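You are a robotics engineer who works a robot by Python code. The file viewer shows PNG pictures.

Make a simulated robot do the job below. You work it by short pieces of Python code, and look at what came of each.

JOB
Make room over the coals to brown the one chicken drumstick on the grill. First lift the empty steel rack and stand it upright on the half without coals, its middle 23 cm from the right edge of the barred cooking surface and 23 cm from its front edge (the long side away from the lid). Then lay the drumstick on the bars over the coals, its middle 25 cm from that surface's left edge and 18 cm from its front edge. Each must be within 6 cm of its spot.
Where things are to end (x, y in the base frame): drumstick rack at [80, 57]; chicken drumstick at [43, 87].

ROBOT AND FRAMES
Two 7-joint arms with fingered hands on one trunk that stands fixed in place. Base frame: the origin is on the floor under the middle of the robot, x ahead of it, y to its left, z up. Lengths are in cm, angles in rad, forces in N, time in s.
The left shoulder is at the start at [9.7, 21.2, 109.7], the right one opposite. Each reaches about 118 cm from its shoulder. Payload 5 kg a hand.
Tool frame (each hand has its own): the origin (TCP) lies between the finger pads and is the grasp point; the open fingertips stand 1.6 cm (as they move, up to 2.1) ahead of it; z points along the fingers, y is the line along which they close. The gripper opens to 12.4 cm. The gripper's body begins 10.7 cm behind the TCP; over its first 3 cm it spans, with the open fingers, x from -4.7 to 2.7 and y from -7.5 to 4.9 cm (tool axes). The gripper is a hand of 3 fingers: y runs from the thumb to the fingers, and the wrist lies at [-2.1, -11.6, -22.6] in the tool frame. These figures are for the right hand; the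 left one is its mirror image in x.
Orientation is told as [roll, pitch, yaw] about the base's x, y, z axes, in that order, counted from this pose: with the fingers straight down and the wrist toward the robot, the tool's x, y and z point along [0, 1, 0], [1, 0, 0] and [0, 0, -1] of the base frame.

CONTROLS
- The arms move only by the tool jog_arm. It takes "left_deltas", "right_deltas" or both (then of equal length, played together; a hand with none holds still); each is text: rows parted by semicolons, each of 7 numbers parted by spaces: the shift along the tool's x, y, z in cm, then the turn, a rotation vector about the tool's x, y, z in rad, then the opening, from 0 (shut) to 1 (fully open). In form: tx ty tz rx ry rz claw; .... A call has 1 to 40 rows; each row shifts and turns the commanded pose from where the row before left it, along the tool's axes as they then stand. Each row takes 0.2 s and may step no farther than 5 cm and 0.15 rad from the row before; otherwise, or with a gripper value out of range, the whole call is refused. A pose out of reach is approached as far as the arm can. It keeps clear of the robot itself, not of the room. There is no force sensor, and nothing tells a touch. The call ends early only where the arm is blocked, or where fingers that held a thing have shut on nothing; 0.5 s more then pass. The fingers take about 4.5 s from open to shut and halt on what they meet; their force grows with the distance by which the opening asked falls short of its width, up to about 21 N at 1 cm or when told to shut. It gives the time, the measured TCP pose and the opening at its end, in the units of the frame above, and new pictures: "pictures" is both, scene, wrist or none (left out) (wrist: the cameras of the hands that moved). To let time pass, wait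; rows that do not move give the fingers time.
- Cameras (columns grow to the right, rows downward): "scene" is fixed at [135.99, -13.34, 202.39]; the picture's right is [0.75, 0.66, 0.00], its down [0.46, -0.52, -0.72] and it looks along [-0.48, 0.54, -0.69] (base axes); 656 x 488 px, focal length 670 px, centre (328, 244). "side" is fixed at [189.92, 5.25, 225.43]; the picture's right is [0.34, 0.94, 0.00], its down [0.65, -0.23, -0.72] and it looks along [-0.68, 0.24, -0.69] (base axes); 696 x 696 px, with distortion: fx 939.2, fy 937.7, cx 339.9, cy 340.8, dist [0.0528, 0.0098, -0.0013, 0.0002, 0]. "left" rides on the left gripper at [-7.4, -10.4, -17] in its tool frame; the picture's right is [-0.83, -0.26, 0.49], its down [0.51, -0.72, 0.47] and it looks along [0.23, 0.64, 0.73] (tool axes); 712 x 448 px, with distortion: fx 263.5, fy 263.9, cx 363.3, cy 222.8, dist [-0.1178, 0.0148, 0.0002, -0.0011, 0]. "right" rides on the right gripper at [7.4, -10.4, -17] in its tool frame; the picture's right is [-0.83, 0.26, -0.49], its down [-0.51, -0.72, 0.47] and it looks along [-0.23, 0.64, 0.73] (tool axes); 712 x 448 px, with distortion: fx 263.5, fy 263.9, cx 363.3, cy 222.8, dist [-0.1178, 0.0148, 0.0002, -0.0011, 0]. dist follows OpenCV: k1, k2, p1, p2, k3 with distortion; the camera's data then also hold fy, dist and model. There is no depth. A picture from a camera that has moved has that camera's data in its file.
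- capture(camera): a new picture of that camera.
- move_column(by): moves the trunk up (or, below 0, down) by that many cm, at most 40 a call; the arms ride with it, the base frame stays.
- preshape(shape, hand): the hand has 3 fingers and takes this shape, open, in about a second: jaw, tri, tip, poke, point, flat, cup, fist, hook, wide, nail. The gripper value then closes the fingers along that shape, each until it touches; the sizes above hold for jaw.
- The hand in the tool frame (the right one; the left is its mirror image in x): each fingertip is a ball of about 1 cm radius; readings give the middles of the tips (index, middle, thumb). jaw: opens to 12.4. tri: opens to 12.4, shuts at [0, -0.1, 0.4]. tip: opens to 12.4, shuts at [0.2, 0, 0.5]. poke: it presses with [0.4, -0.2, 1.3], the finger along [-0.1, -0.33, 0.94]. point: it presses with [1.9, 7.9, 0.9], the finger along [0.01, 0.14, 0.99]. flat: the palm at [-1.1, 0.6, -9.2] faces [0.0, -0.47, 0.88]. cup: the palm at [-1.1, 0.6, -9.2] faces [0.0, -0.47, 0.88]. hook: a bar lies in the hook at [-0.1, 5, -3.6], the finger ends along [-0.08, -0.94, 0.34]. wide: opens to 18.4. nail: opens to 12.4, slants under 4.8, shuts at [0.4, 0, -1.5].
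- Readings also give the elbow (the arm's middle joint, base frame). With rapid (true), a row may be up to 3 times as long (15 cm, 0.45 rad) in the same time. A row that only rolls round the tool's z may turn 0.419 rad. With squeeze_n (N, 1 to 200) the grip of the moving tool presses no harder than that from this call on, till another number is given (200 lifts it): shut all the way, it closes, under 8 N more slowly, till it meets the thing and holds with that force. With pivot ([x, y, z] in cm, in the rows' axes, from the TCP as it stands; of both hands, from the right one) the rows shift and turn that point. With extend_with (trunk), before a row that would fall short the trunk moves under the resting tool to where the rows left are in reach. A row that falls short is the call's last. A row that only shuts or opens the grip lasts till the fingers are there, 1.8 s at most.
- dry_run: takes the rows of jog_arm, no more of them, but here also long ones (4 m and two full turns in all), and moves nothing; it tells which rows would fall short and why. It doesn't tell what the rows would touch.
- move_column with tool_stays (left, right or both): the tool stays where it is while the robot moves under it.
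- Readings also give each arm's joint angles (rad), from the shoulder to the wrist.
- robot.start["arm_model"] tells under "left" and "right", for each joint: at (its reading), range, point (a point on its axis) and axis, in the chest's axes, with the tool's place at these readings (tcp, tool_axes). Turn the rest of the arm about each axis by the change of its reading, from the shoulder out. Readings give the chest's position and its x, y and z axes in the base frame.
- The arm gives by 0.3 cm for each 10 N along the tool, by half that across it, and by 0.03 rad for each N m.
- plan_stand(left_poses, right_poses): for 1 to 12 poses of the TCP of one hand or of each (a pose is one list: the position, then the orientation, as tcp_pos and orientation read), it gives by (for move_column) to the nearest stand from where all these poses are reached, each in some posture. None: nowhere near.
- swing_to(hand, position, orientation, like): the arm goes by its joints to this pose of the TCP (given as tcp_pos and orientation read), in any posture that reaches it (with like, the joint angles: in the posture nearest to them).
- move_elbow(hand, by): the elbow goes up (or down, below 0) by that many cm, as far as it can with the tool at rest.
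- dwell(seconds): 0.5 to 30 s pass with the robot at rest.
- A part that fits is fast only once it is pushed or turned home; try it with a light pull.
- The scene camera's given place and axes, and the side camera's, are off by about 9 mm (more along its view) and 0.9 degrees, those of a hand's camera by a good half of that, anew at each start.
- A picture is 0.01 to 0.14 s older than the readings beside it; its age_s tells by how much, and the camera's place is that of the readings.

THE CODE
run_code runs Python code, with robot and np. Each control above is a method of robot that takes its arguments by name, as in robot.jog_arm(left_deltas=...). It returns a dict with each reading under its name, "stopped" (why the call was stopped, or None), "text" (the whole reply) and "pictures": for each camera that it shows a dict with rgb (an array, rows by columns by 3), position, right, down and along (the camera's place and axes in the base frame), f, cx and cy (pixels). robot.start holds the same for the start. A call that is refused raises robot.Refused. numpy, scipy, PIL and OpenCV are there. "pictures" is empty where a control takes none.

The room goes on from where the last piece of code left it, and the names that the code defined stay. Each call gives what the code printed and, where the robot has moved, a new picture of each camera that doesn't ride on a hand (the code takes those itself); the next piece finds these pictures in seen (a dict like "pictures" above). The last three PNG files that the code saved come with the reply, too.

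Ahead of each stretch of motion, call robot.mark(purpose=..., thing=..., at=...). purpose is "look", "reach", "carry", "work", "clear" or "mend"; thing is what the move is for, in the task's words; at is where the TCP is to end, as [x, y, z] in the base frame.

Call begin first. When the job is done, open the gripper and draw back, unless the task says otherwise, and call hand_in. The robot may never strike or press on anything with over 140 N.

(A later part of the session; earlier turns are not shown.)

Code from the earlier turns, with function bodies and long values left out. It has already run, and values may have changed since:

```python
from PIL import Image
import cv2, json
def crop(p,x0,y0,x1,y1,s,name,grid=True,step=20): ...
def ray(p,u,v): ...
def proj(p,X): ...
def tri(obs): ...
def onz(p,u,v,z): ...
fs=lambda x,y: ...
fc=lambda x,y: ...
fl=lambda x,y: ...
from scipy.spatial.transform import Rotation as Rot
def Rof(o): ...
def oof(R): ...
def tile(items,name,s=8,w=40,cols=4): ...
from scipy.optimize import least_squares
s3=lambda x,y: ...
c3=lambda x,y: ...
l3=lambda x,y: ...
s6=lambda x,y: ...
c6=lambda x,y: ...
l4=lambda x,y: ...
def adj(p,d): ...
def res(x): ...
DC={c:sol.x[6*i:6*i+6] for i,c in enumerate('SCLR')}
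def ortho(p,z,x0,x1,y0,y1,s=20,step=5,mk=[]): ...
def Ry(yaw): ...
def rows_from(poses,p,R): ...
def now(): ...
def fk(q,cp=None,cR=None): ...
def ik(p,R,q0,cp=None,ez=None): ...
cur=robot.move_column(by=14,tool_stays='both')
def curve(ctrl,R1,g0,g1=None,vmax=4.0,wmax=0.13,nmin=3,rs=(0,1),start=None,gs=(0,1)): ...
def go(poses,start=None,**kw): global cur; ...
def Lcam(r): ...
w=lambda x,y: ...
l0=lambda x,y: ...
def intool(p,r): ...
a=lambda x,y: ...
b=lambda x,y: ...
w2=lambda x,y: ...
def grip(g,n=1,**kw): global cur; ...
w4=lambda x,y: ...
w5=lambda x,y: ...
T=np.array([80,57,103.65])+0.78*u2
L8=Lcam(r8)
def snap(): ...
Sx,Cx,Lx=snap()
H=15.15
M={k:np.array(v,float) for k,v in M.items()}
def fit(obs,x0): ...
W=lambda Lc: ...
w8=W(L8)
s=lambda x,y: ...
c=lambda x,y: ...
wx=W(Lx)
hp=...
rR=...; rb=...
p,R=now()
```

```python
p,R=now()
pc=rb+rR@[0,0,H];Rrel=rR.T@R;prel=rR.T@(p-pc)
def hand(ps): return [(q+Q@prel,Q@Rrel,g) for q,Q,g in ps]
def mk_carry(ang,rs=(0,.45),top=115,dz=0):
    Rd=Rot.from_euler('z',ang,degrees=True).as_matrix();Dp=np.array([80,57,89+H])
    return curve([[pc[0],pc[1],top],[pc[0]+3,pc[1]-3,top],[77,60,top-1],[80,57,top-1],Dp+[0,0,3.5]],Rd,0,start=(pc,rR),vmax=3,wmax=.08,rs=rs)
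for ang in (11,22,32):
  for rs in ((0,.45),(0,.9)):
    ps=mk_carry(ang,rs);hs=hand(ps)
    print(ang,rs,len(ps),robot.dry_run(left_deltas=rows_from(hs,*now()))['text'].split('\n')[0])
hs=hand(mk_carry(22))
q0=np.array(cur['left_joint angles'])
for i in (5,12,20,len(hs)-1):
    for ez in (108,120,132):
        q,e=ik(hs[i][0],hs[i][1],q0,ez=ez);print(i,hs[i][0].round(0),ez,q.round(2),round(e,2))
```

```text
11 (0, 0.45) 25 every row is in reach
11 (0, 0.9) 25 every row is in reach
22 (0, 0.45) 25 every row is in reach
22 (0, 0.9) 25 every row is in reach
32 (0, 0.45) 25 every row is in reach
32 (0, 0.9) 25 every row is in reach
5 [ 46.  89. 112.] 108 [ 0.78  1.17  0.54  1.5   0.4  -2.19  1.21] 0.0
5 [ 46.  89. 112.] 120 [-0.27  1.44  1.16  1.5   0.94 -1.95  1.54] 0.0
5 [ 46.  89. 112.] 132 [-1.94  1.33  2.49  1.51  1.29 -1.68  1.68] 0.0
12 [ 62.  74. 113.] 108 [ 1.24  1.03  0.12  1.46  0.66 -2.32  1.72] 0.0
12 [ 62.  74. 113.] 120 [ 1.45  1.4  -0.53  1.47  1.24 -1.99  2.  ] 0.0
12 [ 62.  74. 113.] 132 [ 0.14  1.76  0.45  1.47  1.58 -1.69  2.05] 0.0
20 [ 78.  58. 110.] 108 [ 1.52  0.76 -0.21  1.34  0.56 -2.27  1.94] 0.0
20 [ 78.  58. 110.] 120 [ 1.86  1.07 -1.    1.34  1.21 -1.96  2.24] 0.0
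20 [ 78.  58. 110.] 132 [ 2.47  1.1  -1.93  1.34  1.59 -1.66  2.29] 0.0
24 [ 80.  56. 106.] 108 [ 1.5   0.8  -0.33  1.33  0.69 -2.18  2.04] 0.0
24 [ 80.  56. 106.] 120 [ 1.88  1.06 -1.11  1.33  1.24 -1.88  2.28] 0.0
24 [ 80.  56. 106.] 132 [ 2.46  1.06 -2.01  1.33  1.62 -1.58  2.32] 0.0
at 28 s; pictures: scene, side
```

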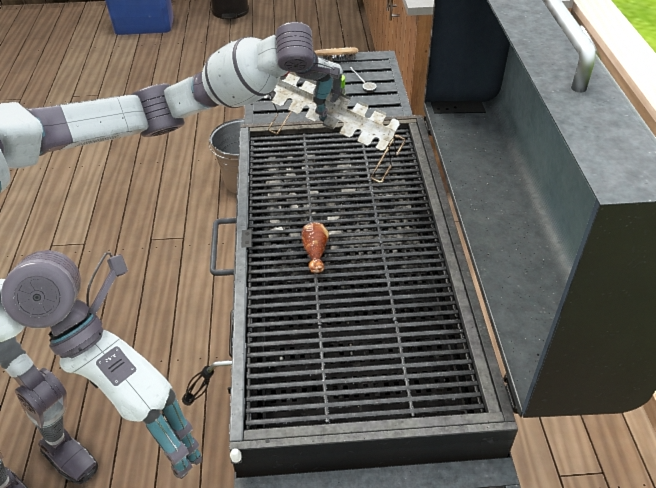

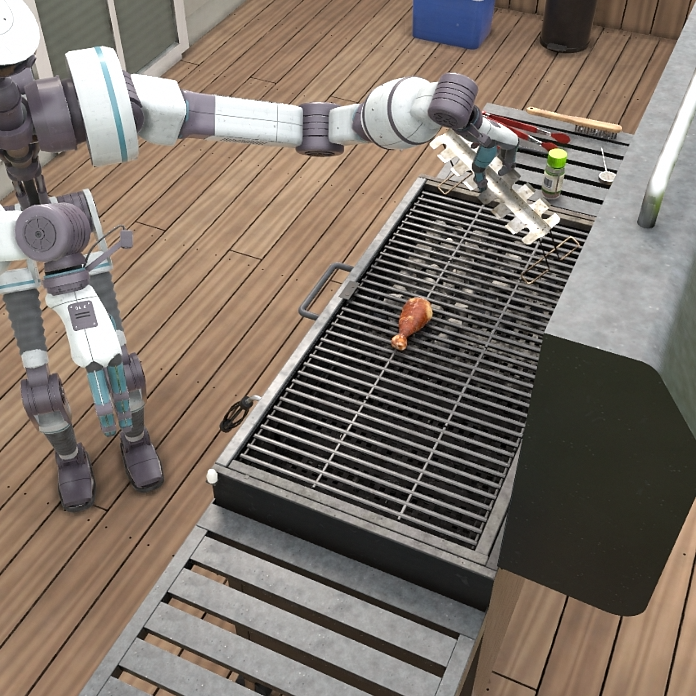

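```python
Rd=Rot.from_euler('z',28,degrees=True).as_matrix();Dp=np.array([80,57,89+H]);top=115.5
ps=curve([[pc[0],pc[1],top],[pc[0]+3,pc[1]-3,top],[77,60,top-1],[80,57,top-1],Dp+[0,0,5]],Rd,0,start=(pc,rR),vmax=2.6,wmax=.07,rs=(0,.7))
ft=np.array([M[k] for k in['Ron','Rof','Lon','Lof']])
print([(round(float((q+ft@Q.T)[:,2].min()),1),round(float((q+ft@Q.T)[:,:2].sum(1).max()))) for q,Q,g in ps])
hs=hand(ps)
robot.mark(purpose='carry',thing='drumstick rack',at=(hs[-1][0]-[0,0,5]).round(1).tolist())
r11=go(hs);print(hs[-1][0],oof(hs[-1][1]))
```

```text
[(103.7, 161), (104.4, 161), (105.5, 161), (106.9, 161), (108.1, 161), (109.1, 161), (109.9, 162), (110.5, 162), (111.1, 162), (111.6, 162), (112.0, 162), (112.4, 163), (112.8, 163), (113.1, 163), (113.4, 163), (113.6, 163), (113.9, 163), (114.1, 163), (114.2, 163), (114.1, 163), (113.8, 163), (113.5, 163), (113.1, 164), (112.6, 164), (111.9, 164), (110.9, 164), (110.0, 164), (109.4, 164), (109.2, 164)]
29 rows; stopped: None
t 34.6
left_tcp_pos [79.97, 56.38, 107.69]
left_orientation [-0.095, 0.499, 2.146]
left_grip_width 1.64
left_shape jaw
left_fingertips [[-0.79, 0.87, 0.35], [1.42, 1.29, 0.44], [-0.2, -2.42, 0.27]]
left_joint angles [-0.456, 2.168, 0.777, 1.325, 1.803, -1.47, 2.403]
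left_elbow [32.2, 59.07, 137.85]
left joints allow a turn about the tool's z of [1.92, -1.222]
chest position [5.66, 0.01, 124.07]
[ 79.85686712  56.46532322 107.79243307] [-0.08913668  0.50370623  2.15000047]
at 35 s; pictures: scene, side, w.png
```

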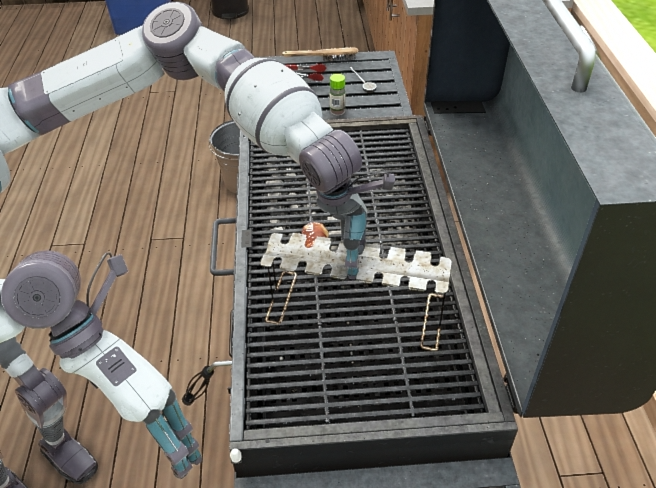

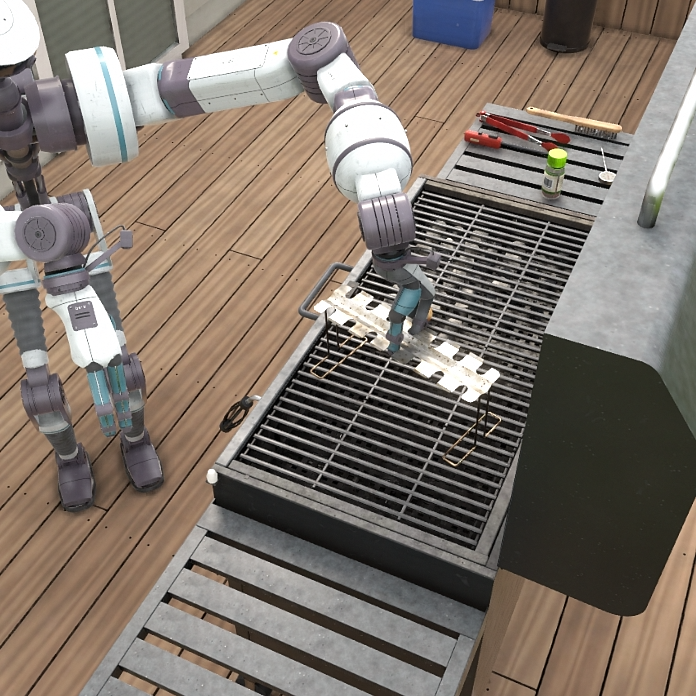

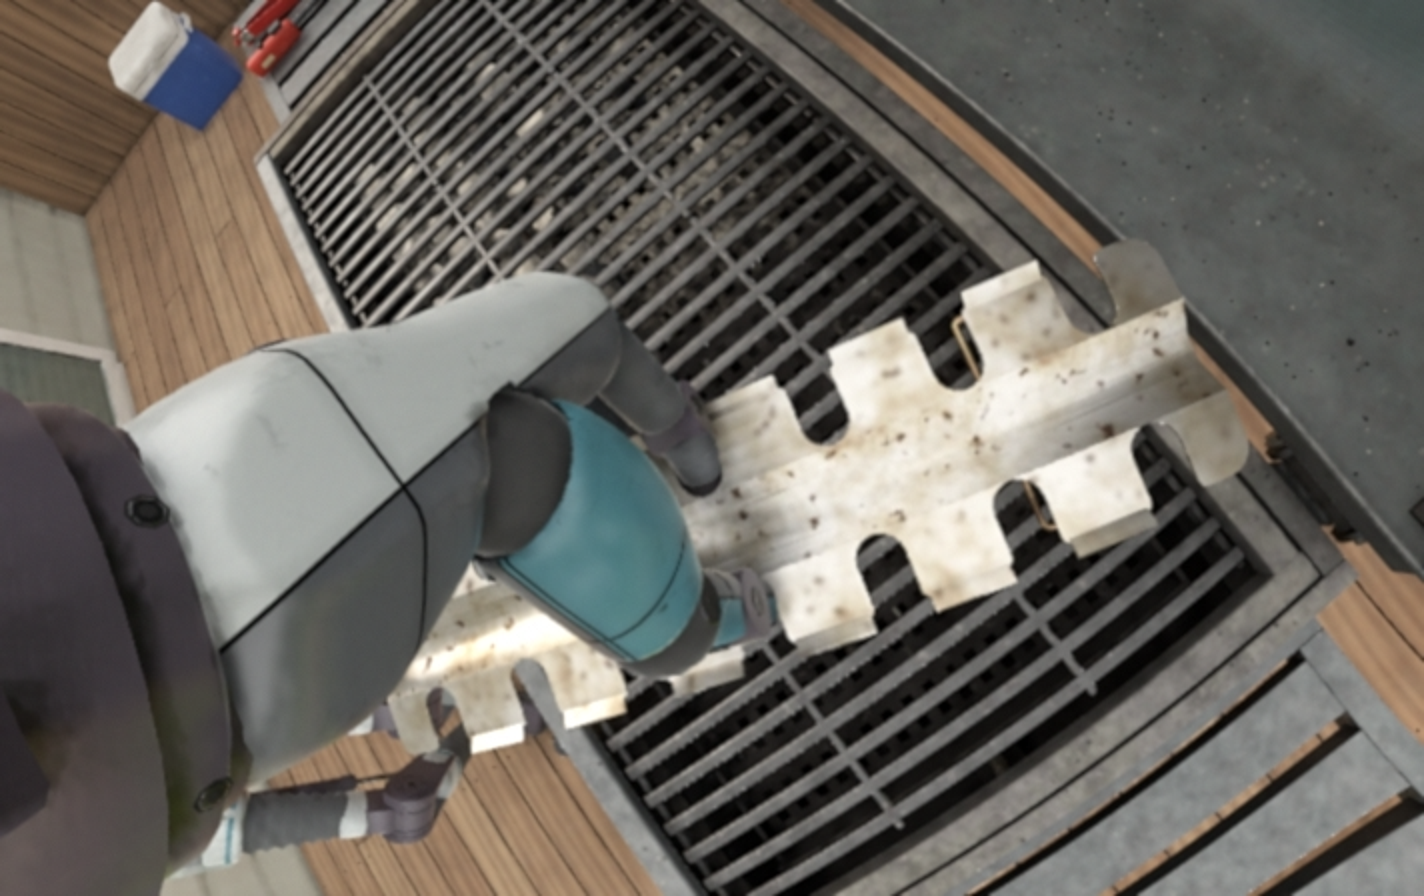

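```python
Sx,Cx,Lx=snap();wx=W(Lx)
hp={'f6R':(1035,260),'f6L':(961,291),'f5R':(902,317),'f5L':(829,350),'f4R':(772,375),'n6R':(1156,524),'n6L':(1081,557),'n5R':(1017,581),'n5L':(939,611),'n4R':(876,633),'n2R':(625,711),'n2L':(566,728),'n1R':(523,739),'n1L':(472,752)}
ob=[(k,wx(*v)) for k,v in hp.items()]
rb,rR=fit(ob,[80,57,94,0,0,.5])
def overlay(p,rb,rR,x0,y0,x1,y1,s,name):
    crop(p,x0,y0,x1,y1,s,name);im=np.array(Image.open(name))
    for u_,v_ in proj(p,[rb+rR@m for m in M.values()]): cv2.circle(im,(int((u_-x0+.5)*s),int((v_-y0+.5)*s)),3,(255,0,0),-1)
    Image.fromarray(im).save(name)
overlay(Sx,rb,rR,300,270,515,480,5,'a.png');overlay(Cx,rb,rR,250,205,465,360,5,'b.png')
```

```text
base [79.91 57.54 93.88] rpy [ 2.3 -0.6 27.7] plate [ 80.06  56.93 109.02] res [0.3 0.6 0.4 0.2 0.3 1.  0.5 0.2 0.7 0.6 0.2 0.2 0.4 0.4]
{'Ron': [98.7, 59.6, 93.8], 'Rof': [92.3, 71.8, 94.3], 'Lon': [67.5, 43.2, 93.4], 'Lof': [61.1, 55.4, 94.0]}
at 35 s; pictures: a.png, b.png
```

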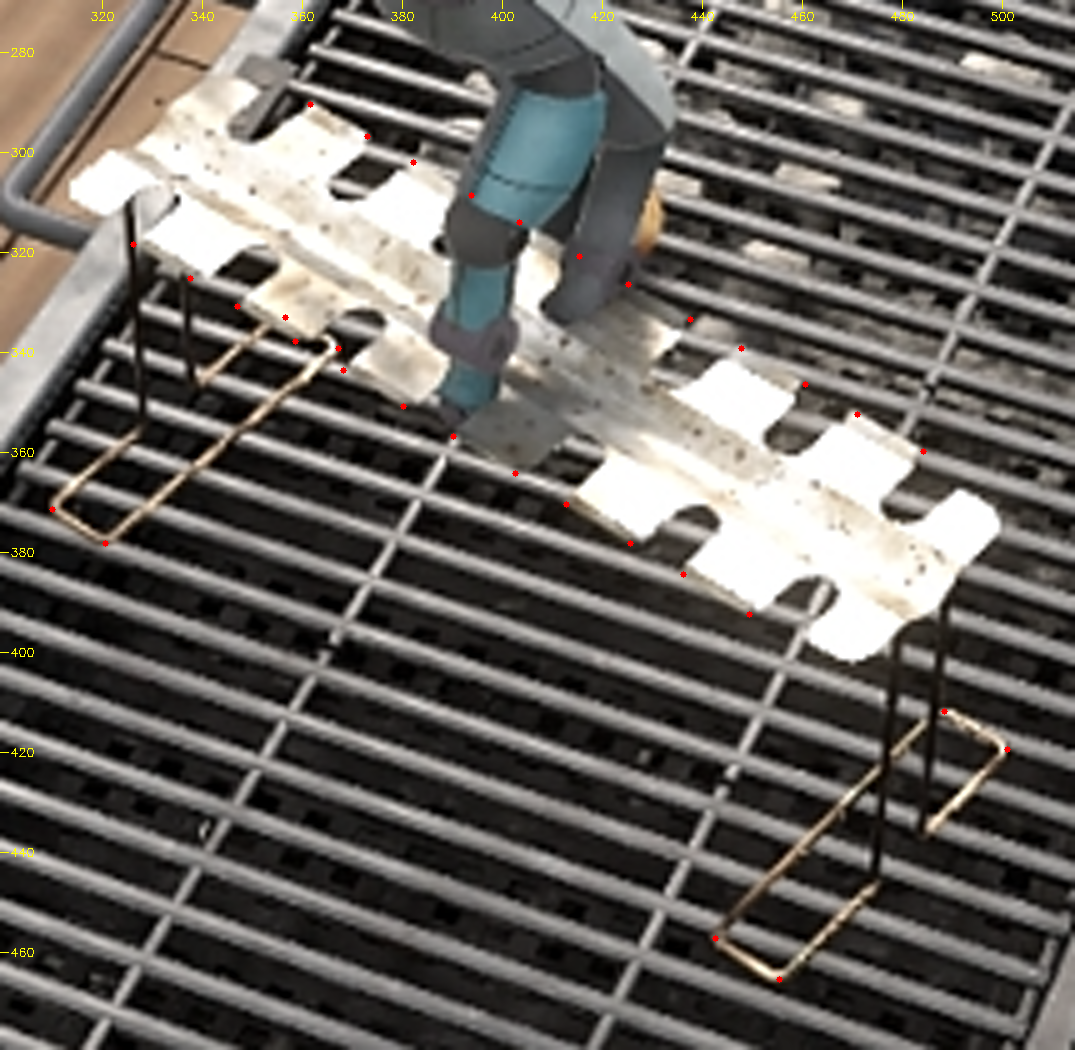

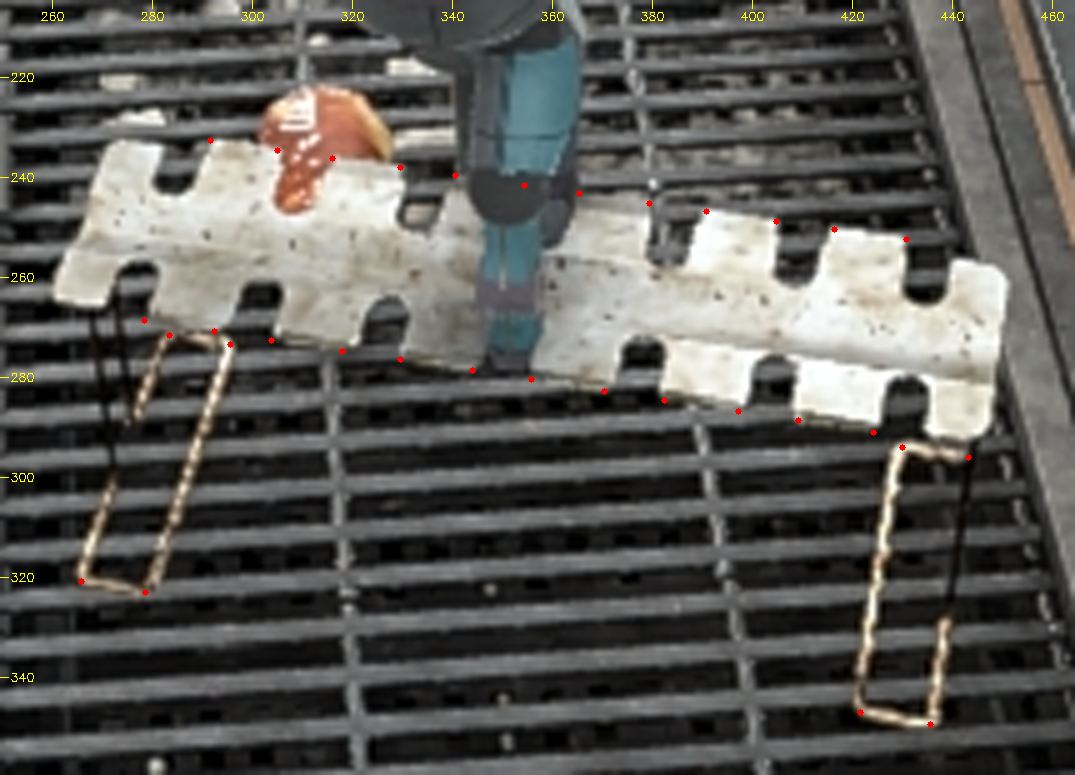

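```python
p,R=now()
pc=rb+rR@[0,0,H];Rrel=rR.T@R;prel=rR.T@(p-pc)
ps=curve([[80,57,88.97+H]],Rd,0,start=(pc,rR),vmax=1.0,rs=(0,.6))
hs=hand(ps)
robot.mark(purpose='carry',thing='drumstick rack',at=hs[-1][0].round(1).tolist())
r12=go(hs);print(hs[-1][0],oof(hs[-1][1]))
def track(La,Lb,pts):
    g=lambda L:cv2.cvtColor(L['rgb'],cv2.COLOR_RGB2GRAY)
    a=np.array([[x/2-.5,y/2-.5] for x,y in pts.values()],np.float32)
    b,st_,e=cv2.calcOpticalFlowPyrLK(g(La),g(Lb),a,None,winSize=(15,15),maxLevel=1)
    return (b-a).round(1).tolist()
L12=Lcam(r12);print(track(Lx,L12,hp))
rb2,rR2=fit([(k,W(L12)(*v)) for k,v in hp.items()],[80,57,89,0,0,.5])
Sy,Cy,Ly=snap();overlay(Sy,rb2,rR2,300,280,515,490,5,'a.png')
```

```text
7 rows; stopped: None
t 36.4
left_tcp_pos [79.92, 56.34, 102.87]
left_orientation [-0.077, 0.54, 2.162]
left_grip_width 1.64
left_shape jaw
left_fingertips [[-0.79, 0.87, 0.35], [1.42, 1.29, 0.44], [-0.2, -2.42, 0.27]]
left_joint angles [-0.532, 2.138, 0.799, 1.335, 1.805, -1.398, 2.409]
left_elbow [32.39, 60.37, 135.62]
left joints allow a turn about the tool's z of [1.92, -1.222]
chest position [5.63, 0.02, 124.16]
[ 79.93076211  56.39591123 102.813455  ] [-0.07907202  0.53783581  2.15936861]
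[[-0.4000000059604645, 0.5], [0.4000000059604645, 0.4000000059604645], [-0.4000000059604645, -0.4000000059604645], [0.4000000059604645, 0.20000000298023224], [0.8999999761581421, 0.8999999761581421], [-1.600000023841858, -10.300000190734863], [2.0, 1.100000023841858], [0.20000000298023224, -1.100000023841858], [1.899999976158142, 1.100000023841858], [0.30000001192092896, 0.4000000059604645], [-0.30000001192092896, -0.4000000059604645], [2.4000000953674316, -1.7999999523162842], [0.5, -0.5], [-0.800000011920929, -0.6000000238418579]]
base [80.09 56.93 88.87] rpy [-0.2  0.1 28.1] plate [ 80.1   57.   104.02] res [0.3 0.6 0.4 0.2 0.3 1.  0.5 0.2 0.7 0.6 0.2 0.2 0.4 0.4]
{'Ron': [98.9, 59.2, 88.9], 'Rof': [92.4, 71.3, 88.8], 'Lon': [67.8, 42.5, 88.9], 'Lof': [61.3, 54.7, 88.9]}
at 36 s; pictures: scene, side, w.png, a.png
```

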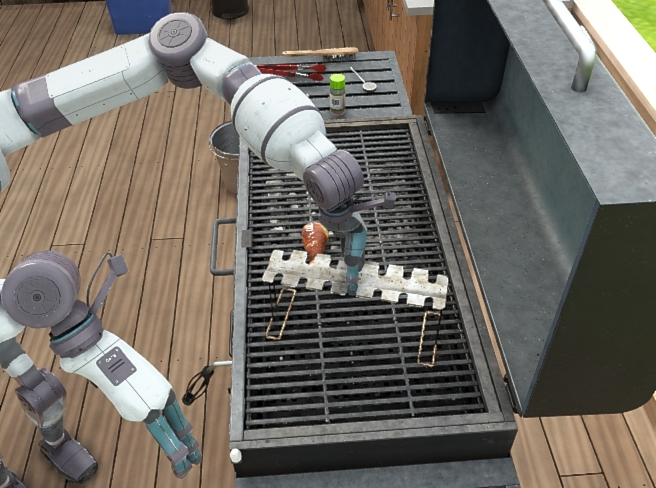

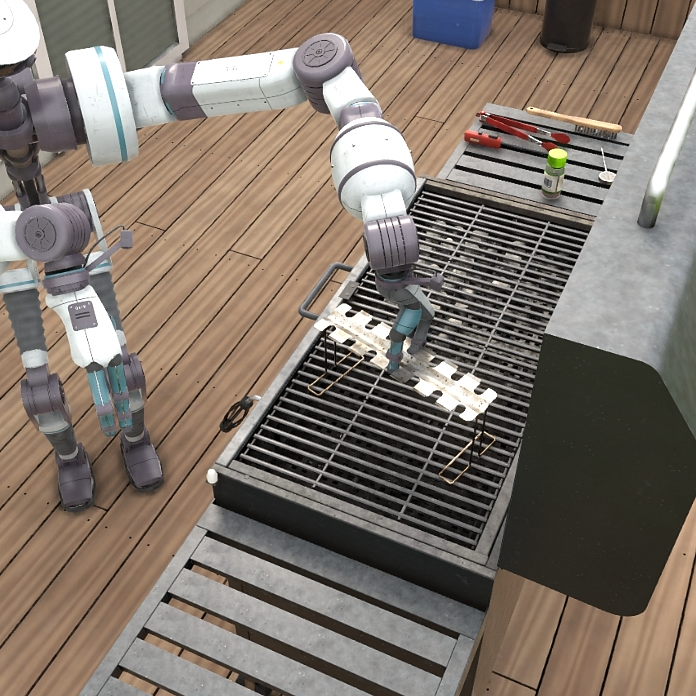

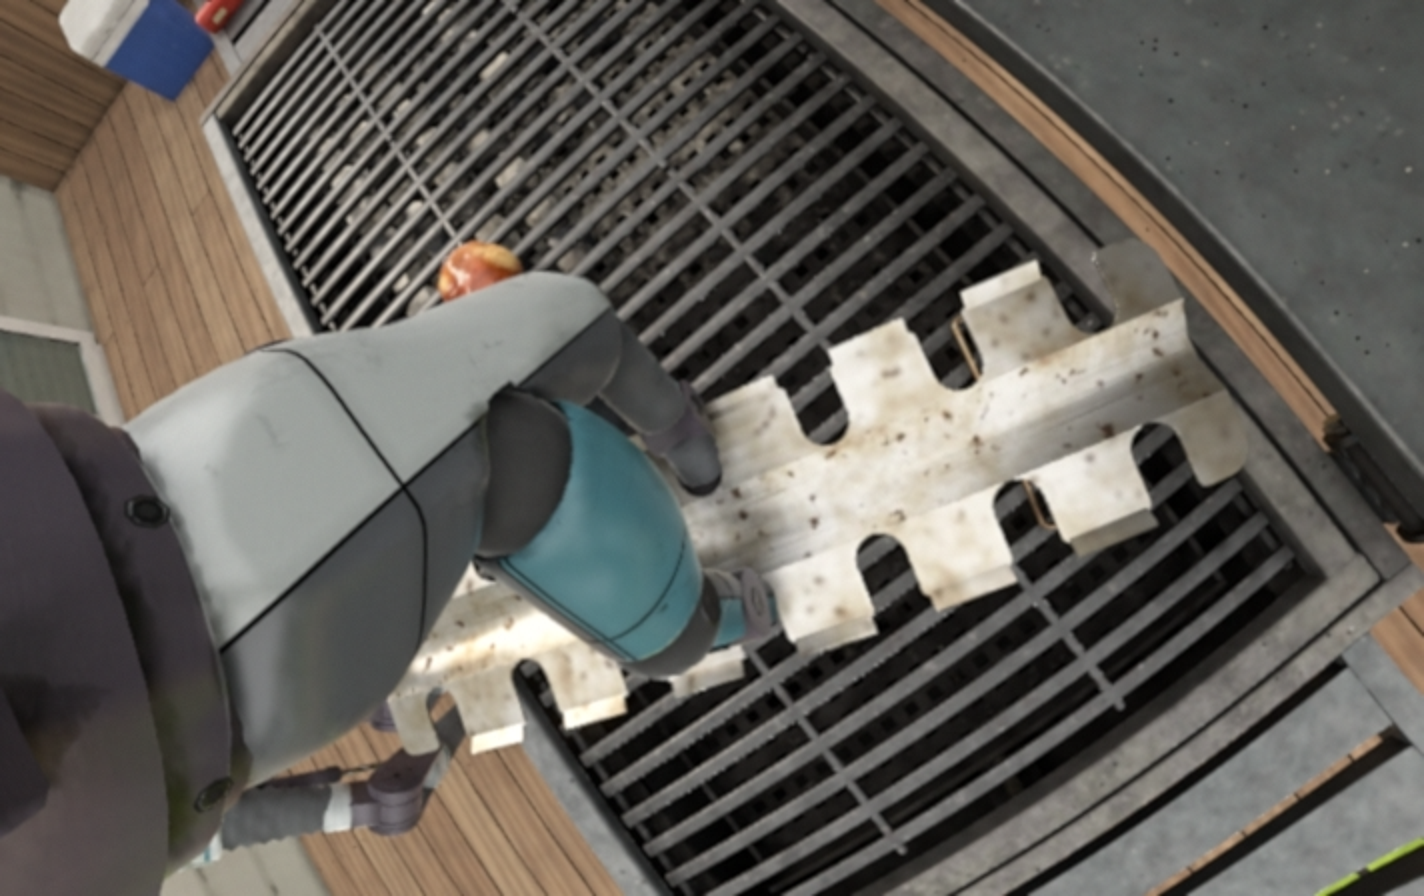

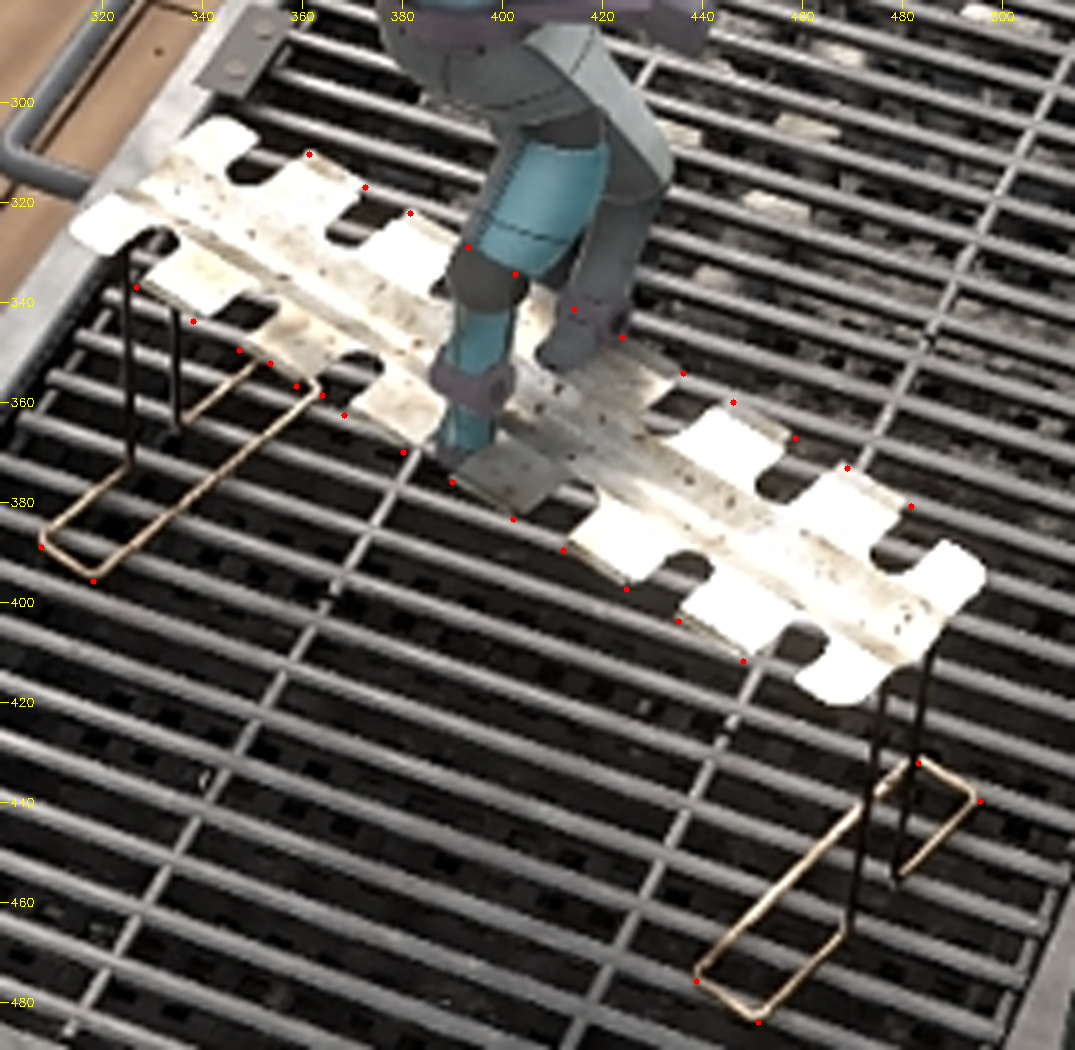

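```python
p,R=now();pc=rb2+rR2@[0,0,H]
inr=lambda X:(rR2.T@(X-pc))
th0=inr(p+R@cur['left_fingertips'][2]);print('thumb',th0,'tcp',inr(p))
Rv=Ry(np.radians(28+90+5));rv=Rot.from_matrix(R.T@Rv).as_rotvec()
thumb=lambda g:np.array([-0.1,-(1.05+6.15*g),0.3]);index=lambda g:np.array([-0.85,1+6.1*g,0.4])
ps=[(p,R,0.28)];v0=inr(p)[1];z0=inr(p+R@thumb(.28))[2];u0=inr(p+R@thumb(.28))[0]
for g in np.linspace(.28,1,18)[1:]:
    f=(g-.28)/.72;f=f*f*(3-2*f)
    Q=R@Rot.from_rotvec(rv*f).as_matrix();t=rR2.T@Q@thumb(g)
    q=pc+rR2@np.array([u0-t[0],v0*(1-f),z0-0.25*min(1,(g-.28)/.15)-t[2]])
    ps.append((q,Q,g));print(round(g,2),inr(q).round(2),inr(q+Q@thumb(g)).round(2),inr(q+Q@index(g)).round(2))
robot.mark(purpose='clear',thing='drumstick rack',at=ps[-1][0].round(1).tolist())
r13=go(ps)
```

```text
thumb [-0.02681326 -2.66935197 -0.13824769] tcp [-0.4663092  -0.49294765 -1.15776109]
0.32 [-0.49 -0.49 -1.35] [-0.09 -3.22 -0.06] [ 0.15  1.98 -3.13]
0.36 [-0.51 -0.47 -1.5 ] [-0.09 -3.46 -0.13] [ 0.1   2.24 -3.38]
0.41 [-0.54 -0.45 -1.62] [-0.09 -3.69 -0.2 ] [ 0.04  2.53 -3.57]
0.45 [-0.57 -0.42 -1.68] [-0.09 -3.94 -0.24] [-0.02  2.85 -3.64]
0.49 [-0.59 -0.39 -1.65] [-0.09 -4.19 -0.24] [-0.08  3.18 -3.61]
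0.53 [-0.62 -0.35 -1.58] [-0.09 -4.45 -0.24] [-0.14  3.54 -3.5 ]
0.58 [-0.65 -0.31 -1.48] [-0.09 -4.71 -0.24] [-0.19  3.9  -3.31]
0.62 [-0.67 -0.27 -1.35] [-0.09 -4.97 -0.24] [-0.25  4.27 -3.06]
0.66 [-0.69 -0.22 -1.18] [-0.09 -5.23 -0.24] [-0.3   4.63 -2.75]
0.7 [-0.71 -0.18 -1.  ] [-0.09 -5.48 -0.24] [-0.34  5.   -2.39]
0.75 [-0.73 -0.14 -0.79] [-0.09 -5.72 -0.24] [-0.38  5.35 -2.  ]
0.79 [-0.74 -0.1  -0.59] [-0.09 -5.96 -0.24] [-0.41  5.68 -1.6 ]
0.83 [-0.75 -0.07 -0.39] [-0.09 -6.2  -0.24] [-0.44  6.01 -1.21]
0.87 [-0.76 -0.04 -0.21] [-0.09 -6.43 -0.24] [-0.47  6.31 -0.86]
0.92 [-0.78 -0.02 -0.06] [-0.09 -6.67 -0.24] [-0.5   6.61 -0.56]
0.96 [-0.79 -0.    0.05] [-0.09 -6.91 -0.24] [-0.53  6.88 -0.36]
1.0 [-0.81 -0.    0.08] [-0.09 -7.16 -0.24] [-0.57  7.15 -0.29]
18 rows; stopped: None
t 42.5
left_tcp_pos [79.19, 56.69, 104.05]
left_orientation [0.005, 0.001, 2.144]
left_grip_width 11.64
left_shape jaw
left_fingertips [[-0.89, 6.99, 0.37], [1.54, 7.12, 0.46], [-0.13, -7.24, 0.14]]
left_joint angles [-0.578, 2.428, 0.656, 1.182, 1.712, -1.709, 2.377]
left_elbow [41.75, 51.01, 138.93]
left joints allow a turn about the tool's z of [4.363, -0.873]
chest position [5.6, -0.02, 124.16]
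at 43 s; pictures: scene, side, w.png
```

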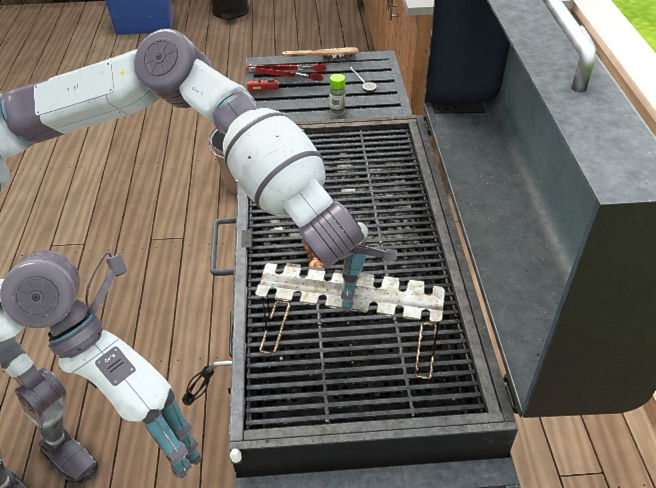

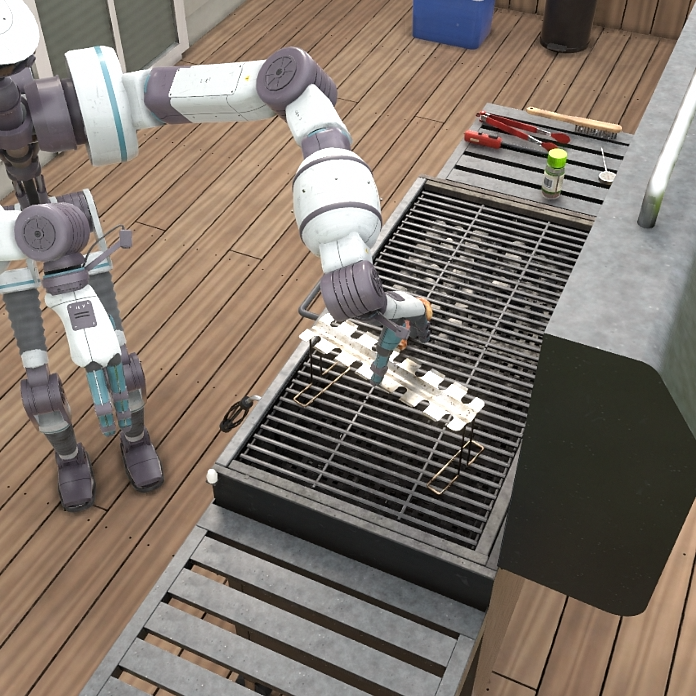

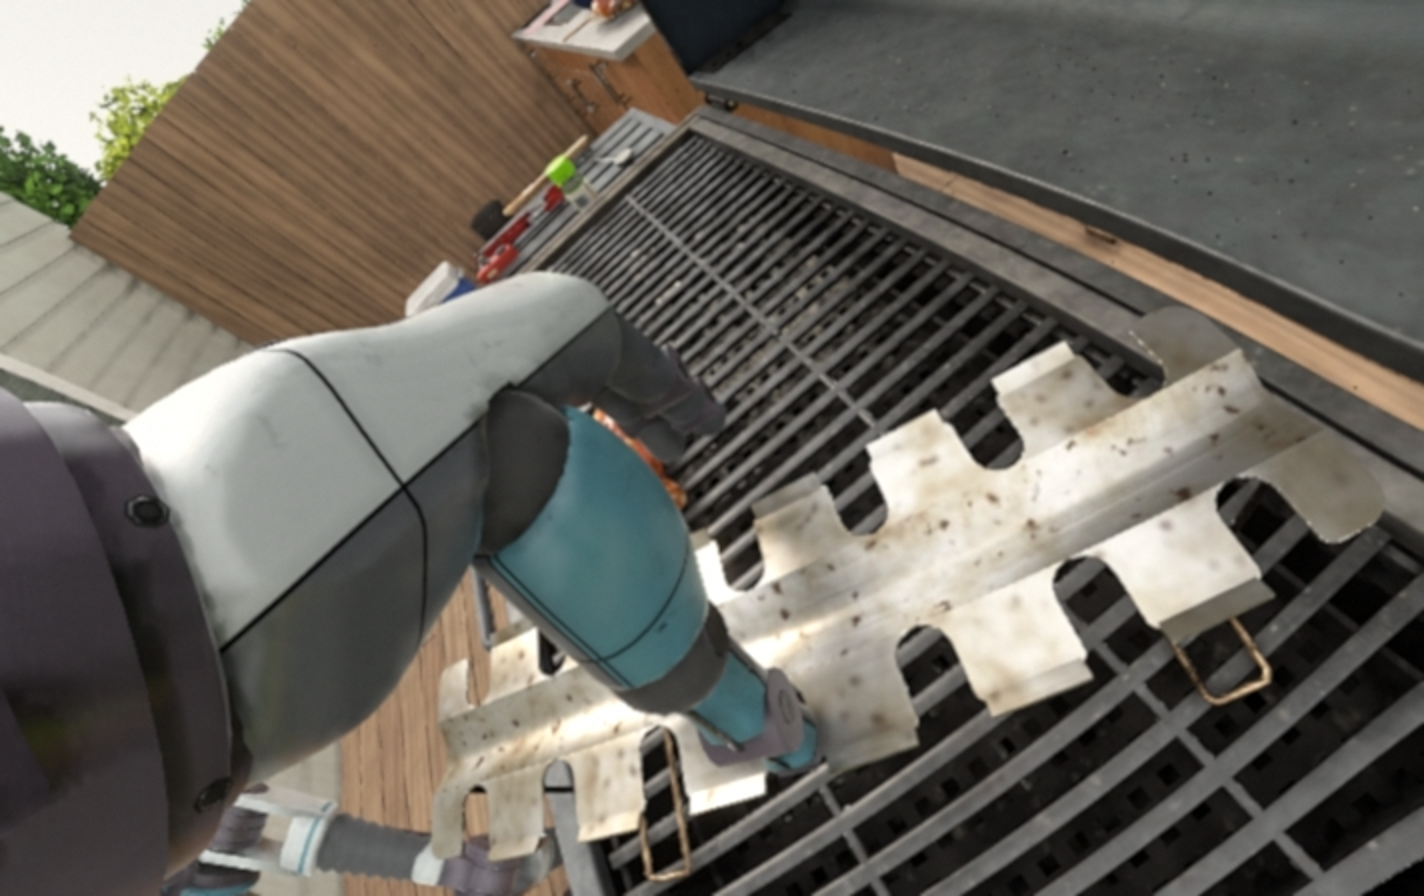

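```python
Sx,Cx,Lx=snap();wx=W(Lx)
hp2={'f6R':(1064,340),'f6L':(991,379),'f5R':(934,408),'f5L':(866,446),'f4R':(814,471),'f4L':(751,504),'n6R':(1275,597),'n6L':(1176,643),'n5R':(1091,679),'n5L':(995,717),'n4R':(917,746),'n3R':(766,792),'n3L':(692,812),'n2R':(638,829),'n2L':(579,842),'Rin':(1212,703),'Ron':(1270,678),'Lin':(688,873),'Lon':(649,879)}
rb,rR=fit([(k,wx(*v)) for k,v in hp2.items()],[80,57,89,0,0,.5])
p,R=now()
for t in cur['left_fingertips']: print('tip in rack',(rR.T@(p+R@t-rb)-[0,0,H]).round(2))
overlay(Sx,rb,rR,285,290,500,500,5,'a.png');crop(Cx,315,255,385,325,14,'b.png');crop(Sx,345,330,425,410,12,'c.png')
```

```text
base [81.35 53.61 88.9 ] rpy [-0.3 -0.  29.3] plate [ 81.31  53.66 104.05] res [0.8 1.  1.1 0.4 1.1 0.5 1.2 0.8 0.9 0.7 0.6 1.3 1.3 0.6 0.5 0.4 0.6 0.8
 1.2]
{'Ron': [100.1, 56.2, 88.9], 'Rof': [93.4, 68.3, 88.9], 'Lon': [69.3, 39.0, 88.9], 'Lof': [62.6, 51.0, 88.9]}
tip in rack [ 0.09 10.71 -0.33]
tip in rack [-2.34 10.69 -0.41]
tip in rack [ 0.21 -3.54 -0.15]
at 45 s; pictures: a.png, b.png, c.png
```

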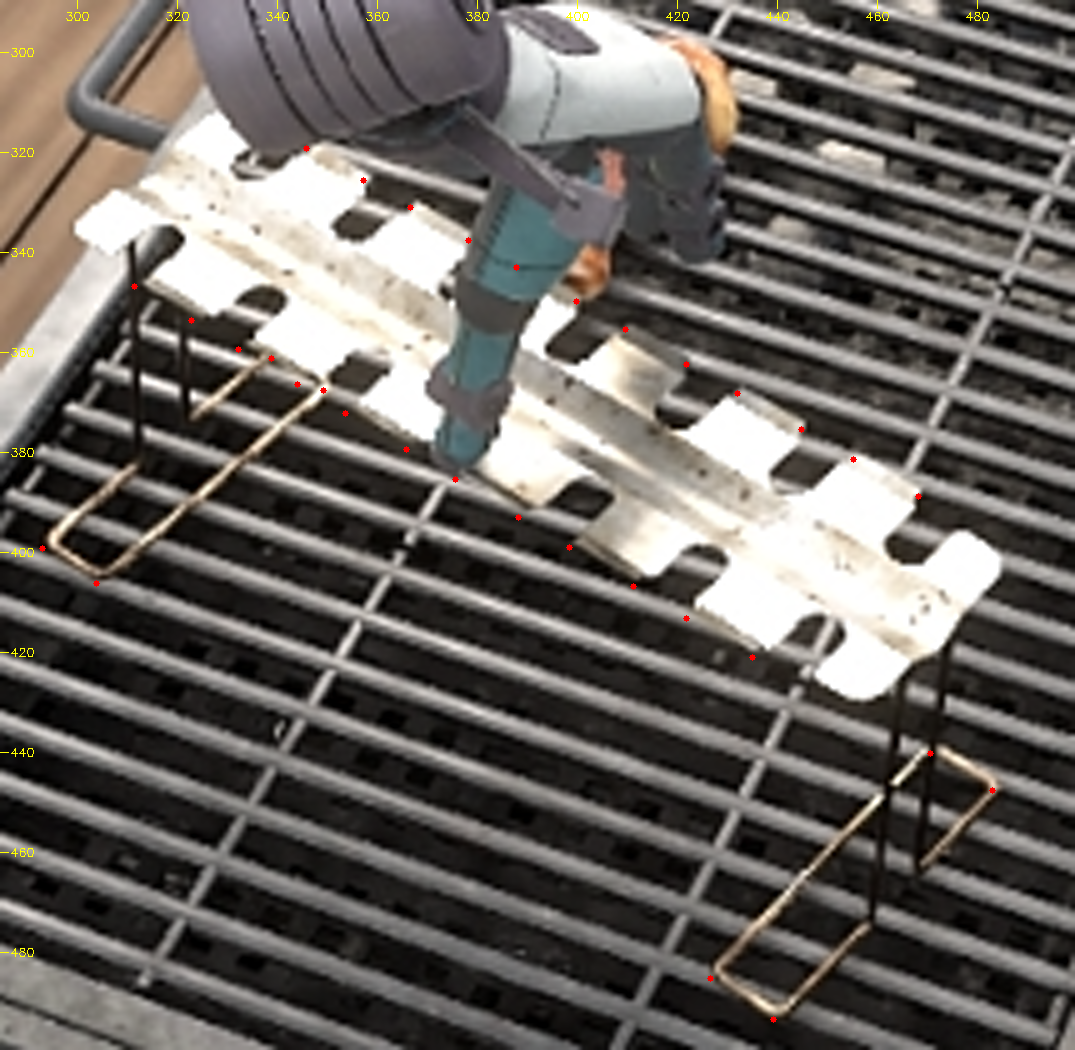

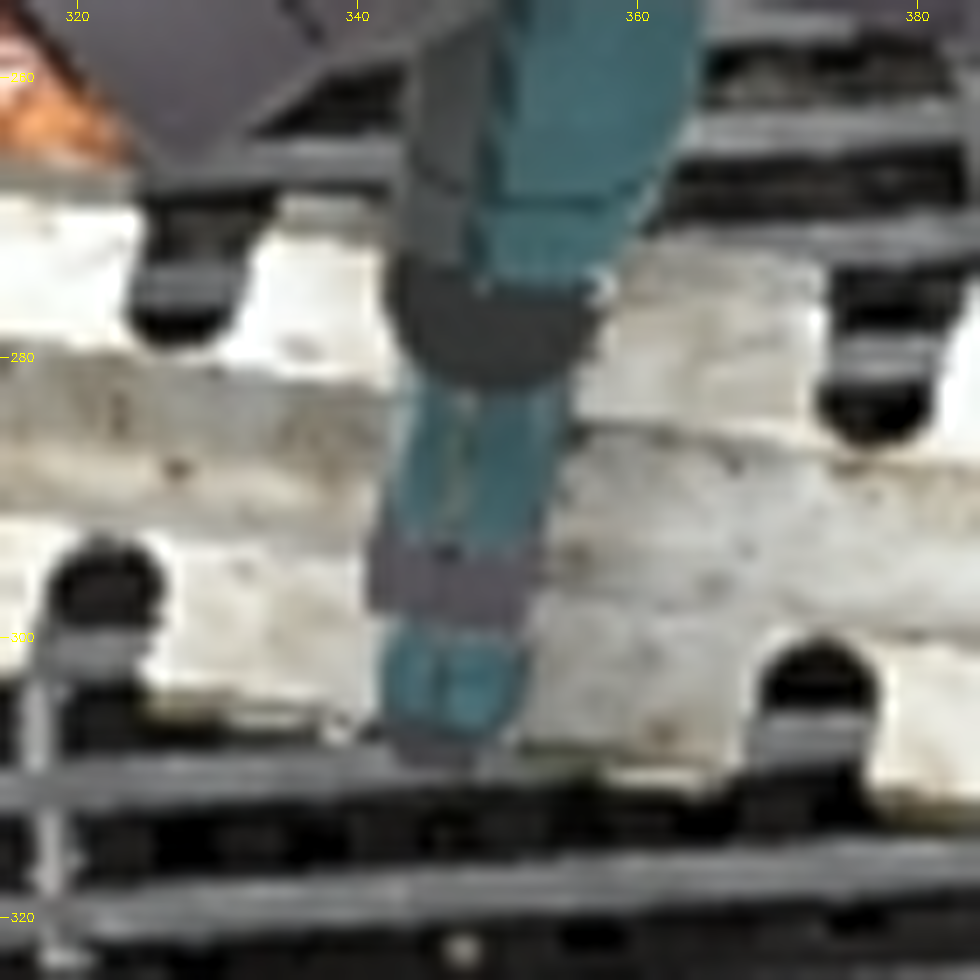

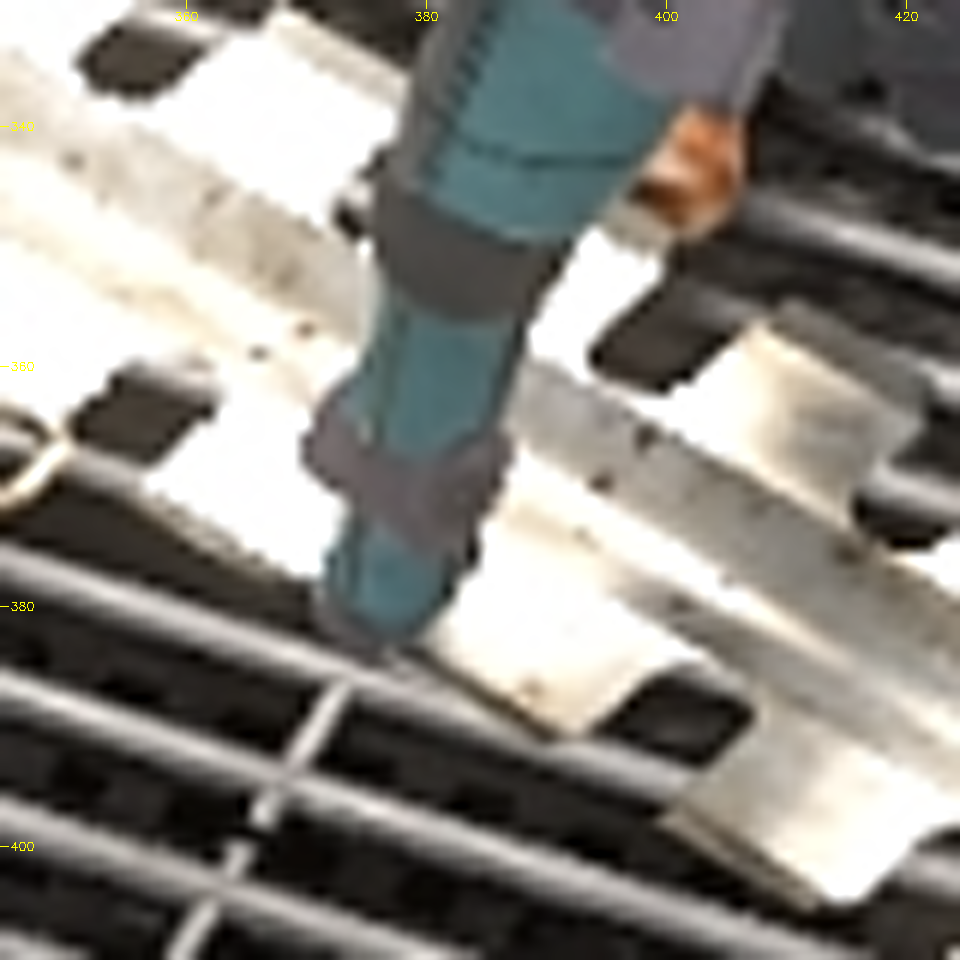

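```python
p,R=now();uh=Rot.from_euler('z',29.3,degrees=True).as_matrix();pc=rb+[0,0,H]
t0=np.array(cur['left_fingertips'][2]);th=p+R@t0
def thumbg(g): return np.array([-0.13,-(1.09+6.15*g),np.interp(g,[.22,.75,1],[.3,.4,.14])])
def poseB(g,roll):
    Q=Rot.from_rotvec(uh[:,0]*np.radians(roll)).as_matrix()@R
    return th+uh[:,1]*(1-g)*5.6-Q@thumbg(g),Q,g
psB=[poseB(g,r_) for g,r_ in zip(np.linspace(1,.42,16)[1:],[1,3,5.5,8,10,11.5,12.5,13.3,14,14.5,15,15,15,15,15])]
for q,Q,g in psB[::2]: print(round(g,2),(uh.T@(q+Q@index(g)-pc)-[0,(1-g)*5.6,0]).round(2))
robot.mark(purpose='mend',thing='drumstick rack',at=psB[-1][0].round(1).tolist())
r14=go(psB[:6]);print(psB[5][0],thumbg(psB[5][2]))
```

```text
0.96 [ 0.06 10.41 -0.13]
0.88 [0.12 9.42 0.95]
0.81 [0.18 8.35 1.88]
0.73 [0.24 7.32 2.24]
0.65 [0.3  6.34 2.28]
0.57 [0.36 5.38 2.19]
0.5 [0.41 4.47 1.94]
0.42 [0.47 3.56 1.68]
6 rows; stopped: None
t 47.5
left_tcp_pos [79.6, 56.48, 105.46]
left_orientation [-0.015, -0.201, 2.149]
left_grip_width 8.74
left_shape jaw
left_fingertips [[-0.84, 5.14, 0.59], [1.61, 5.64, 0.43], [0.07, -4.61, 0.51]]
left_joint angles [-0.602, 2.529, 0.597, 1.134, 1.66, -1.805, 2.386]
left_elbow [44.56, 46.84, 138.85]
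left joints allow a turn about the tool's z of [4.189, -0.349]
chest position [5.61, 0.0, 124.16]
[ 79.42249283  56.45826105 105.44040236] [-0.13    -5.8132   0.38128]
at 48 s; pictures: scene, side, w.png
```

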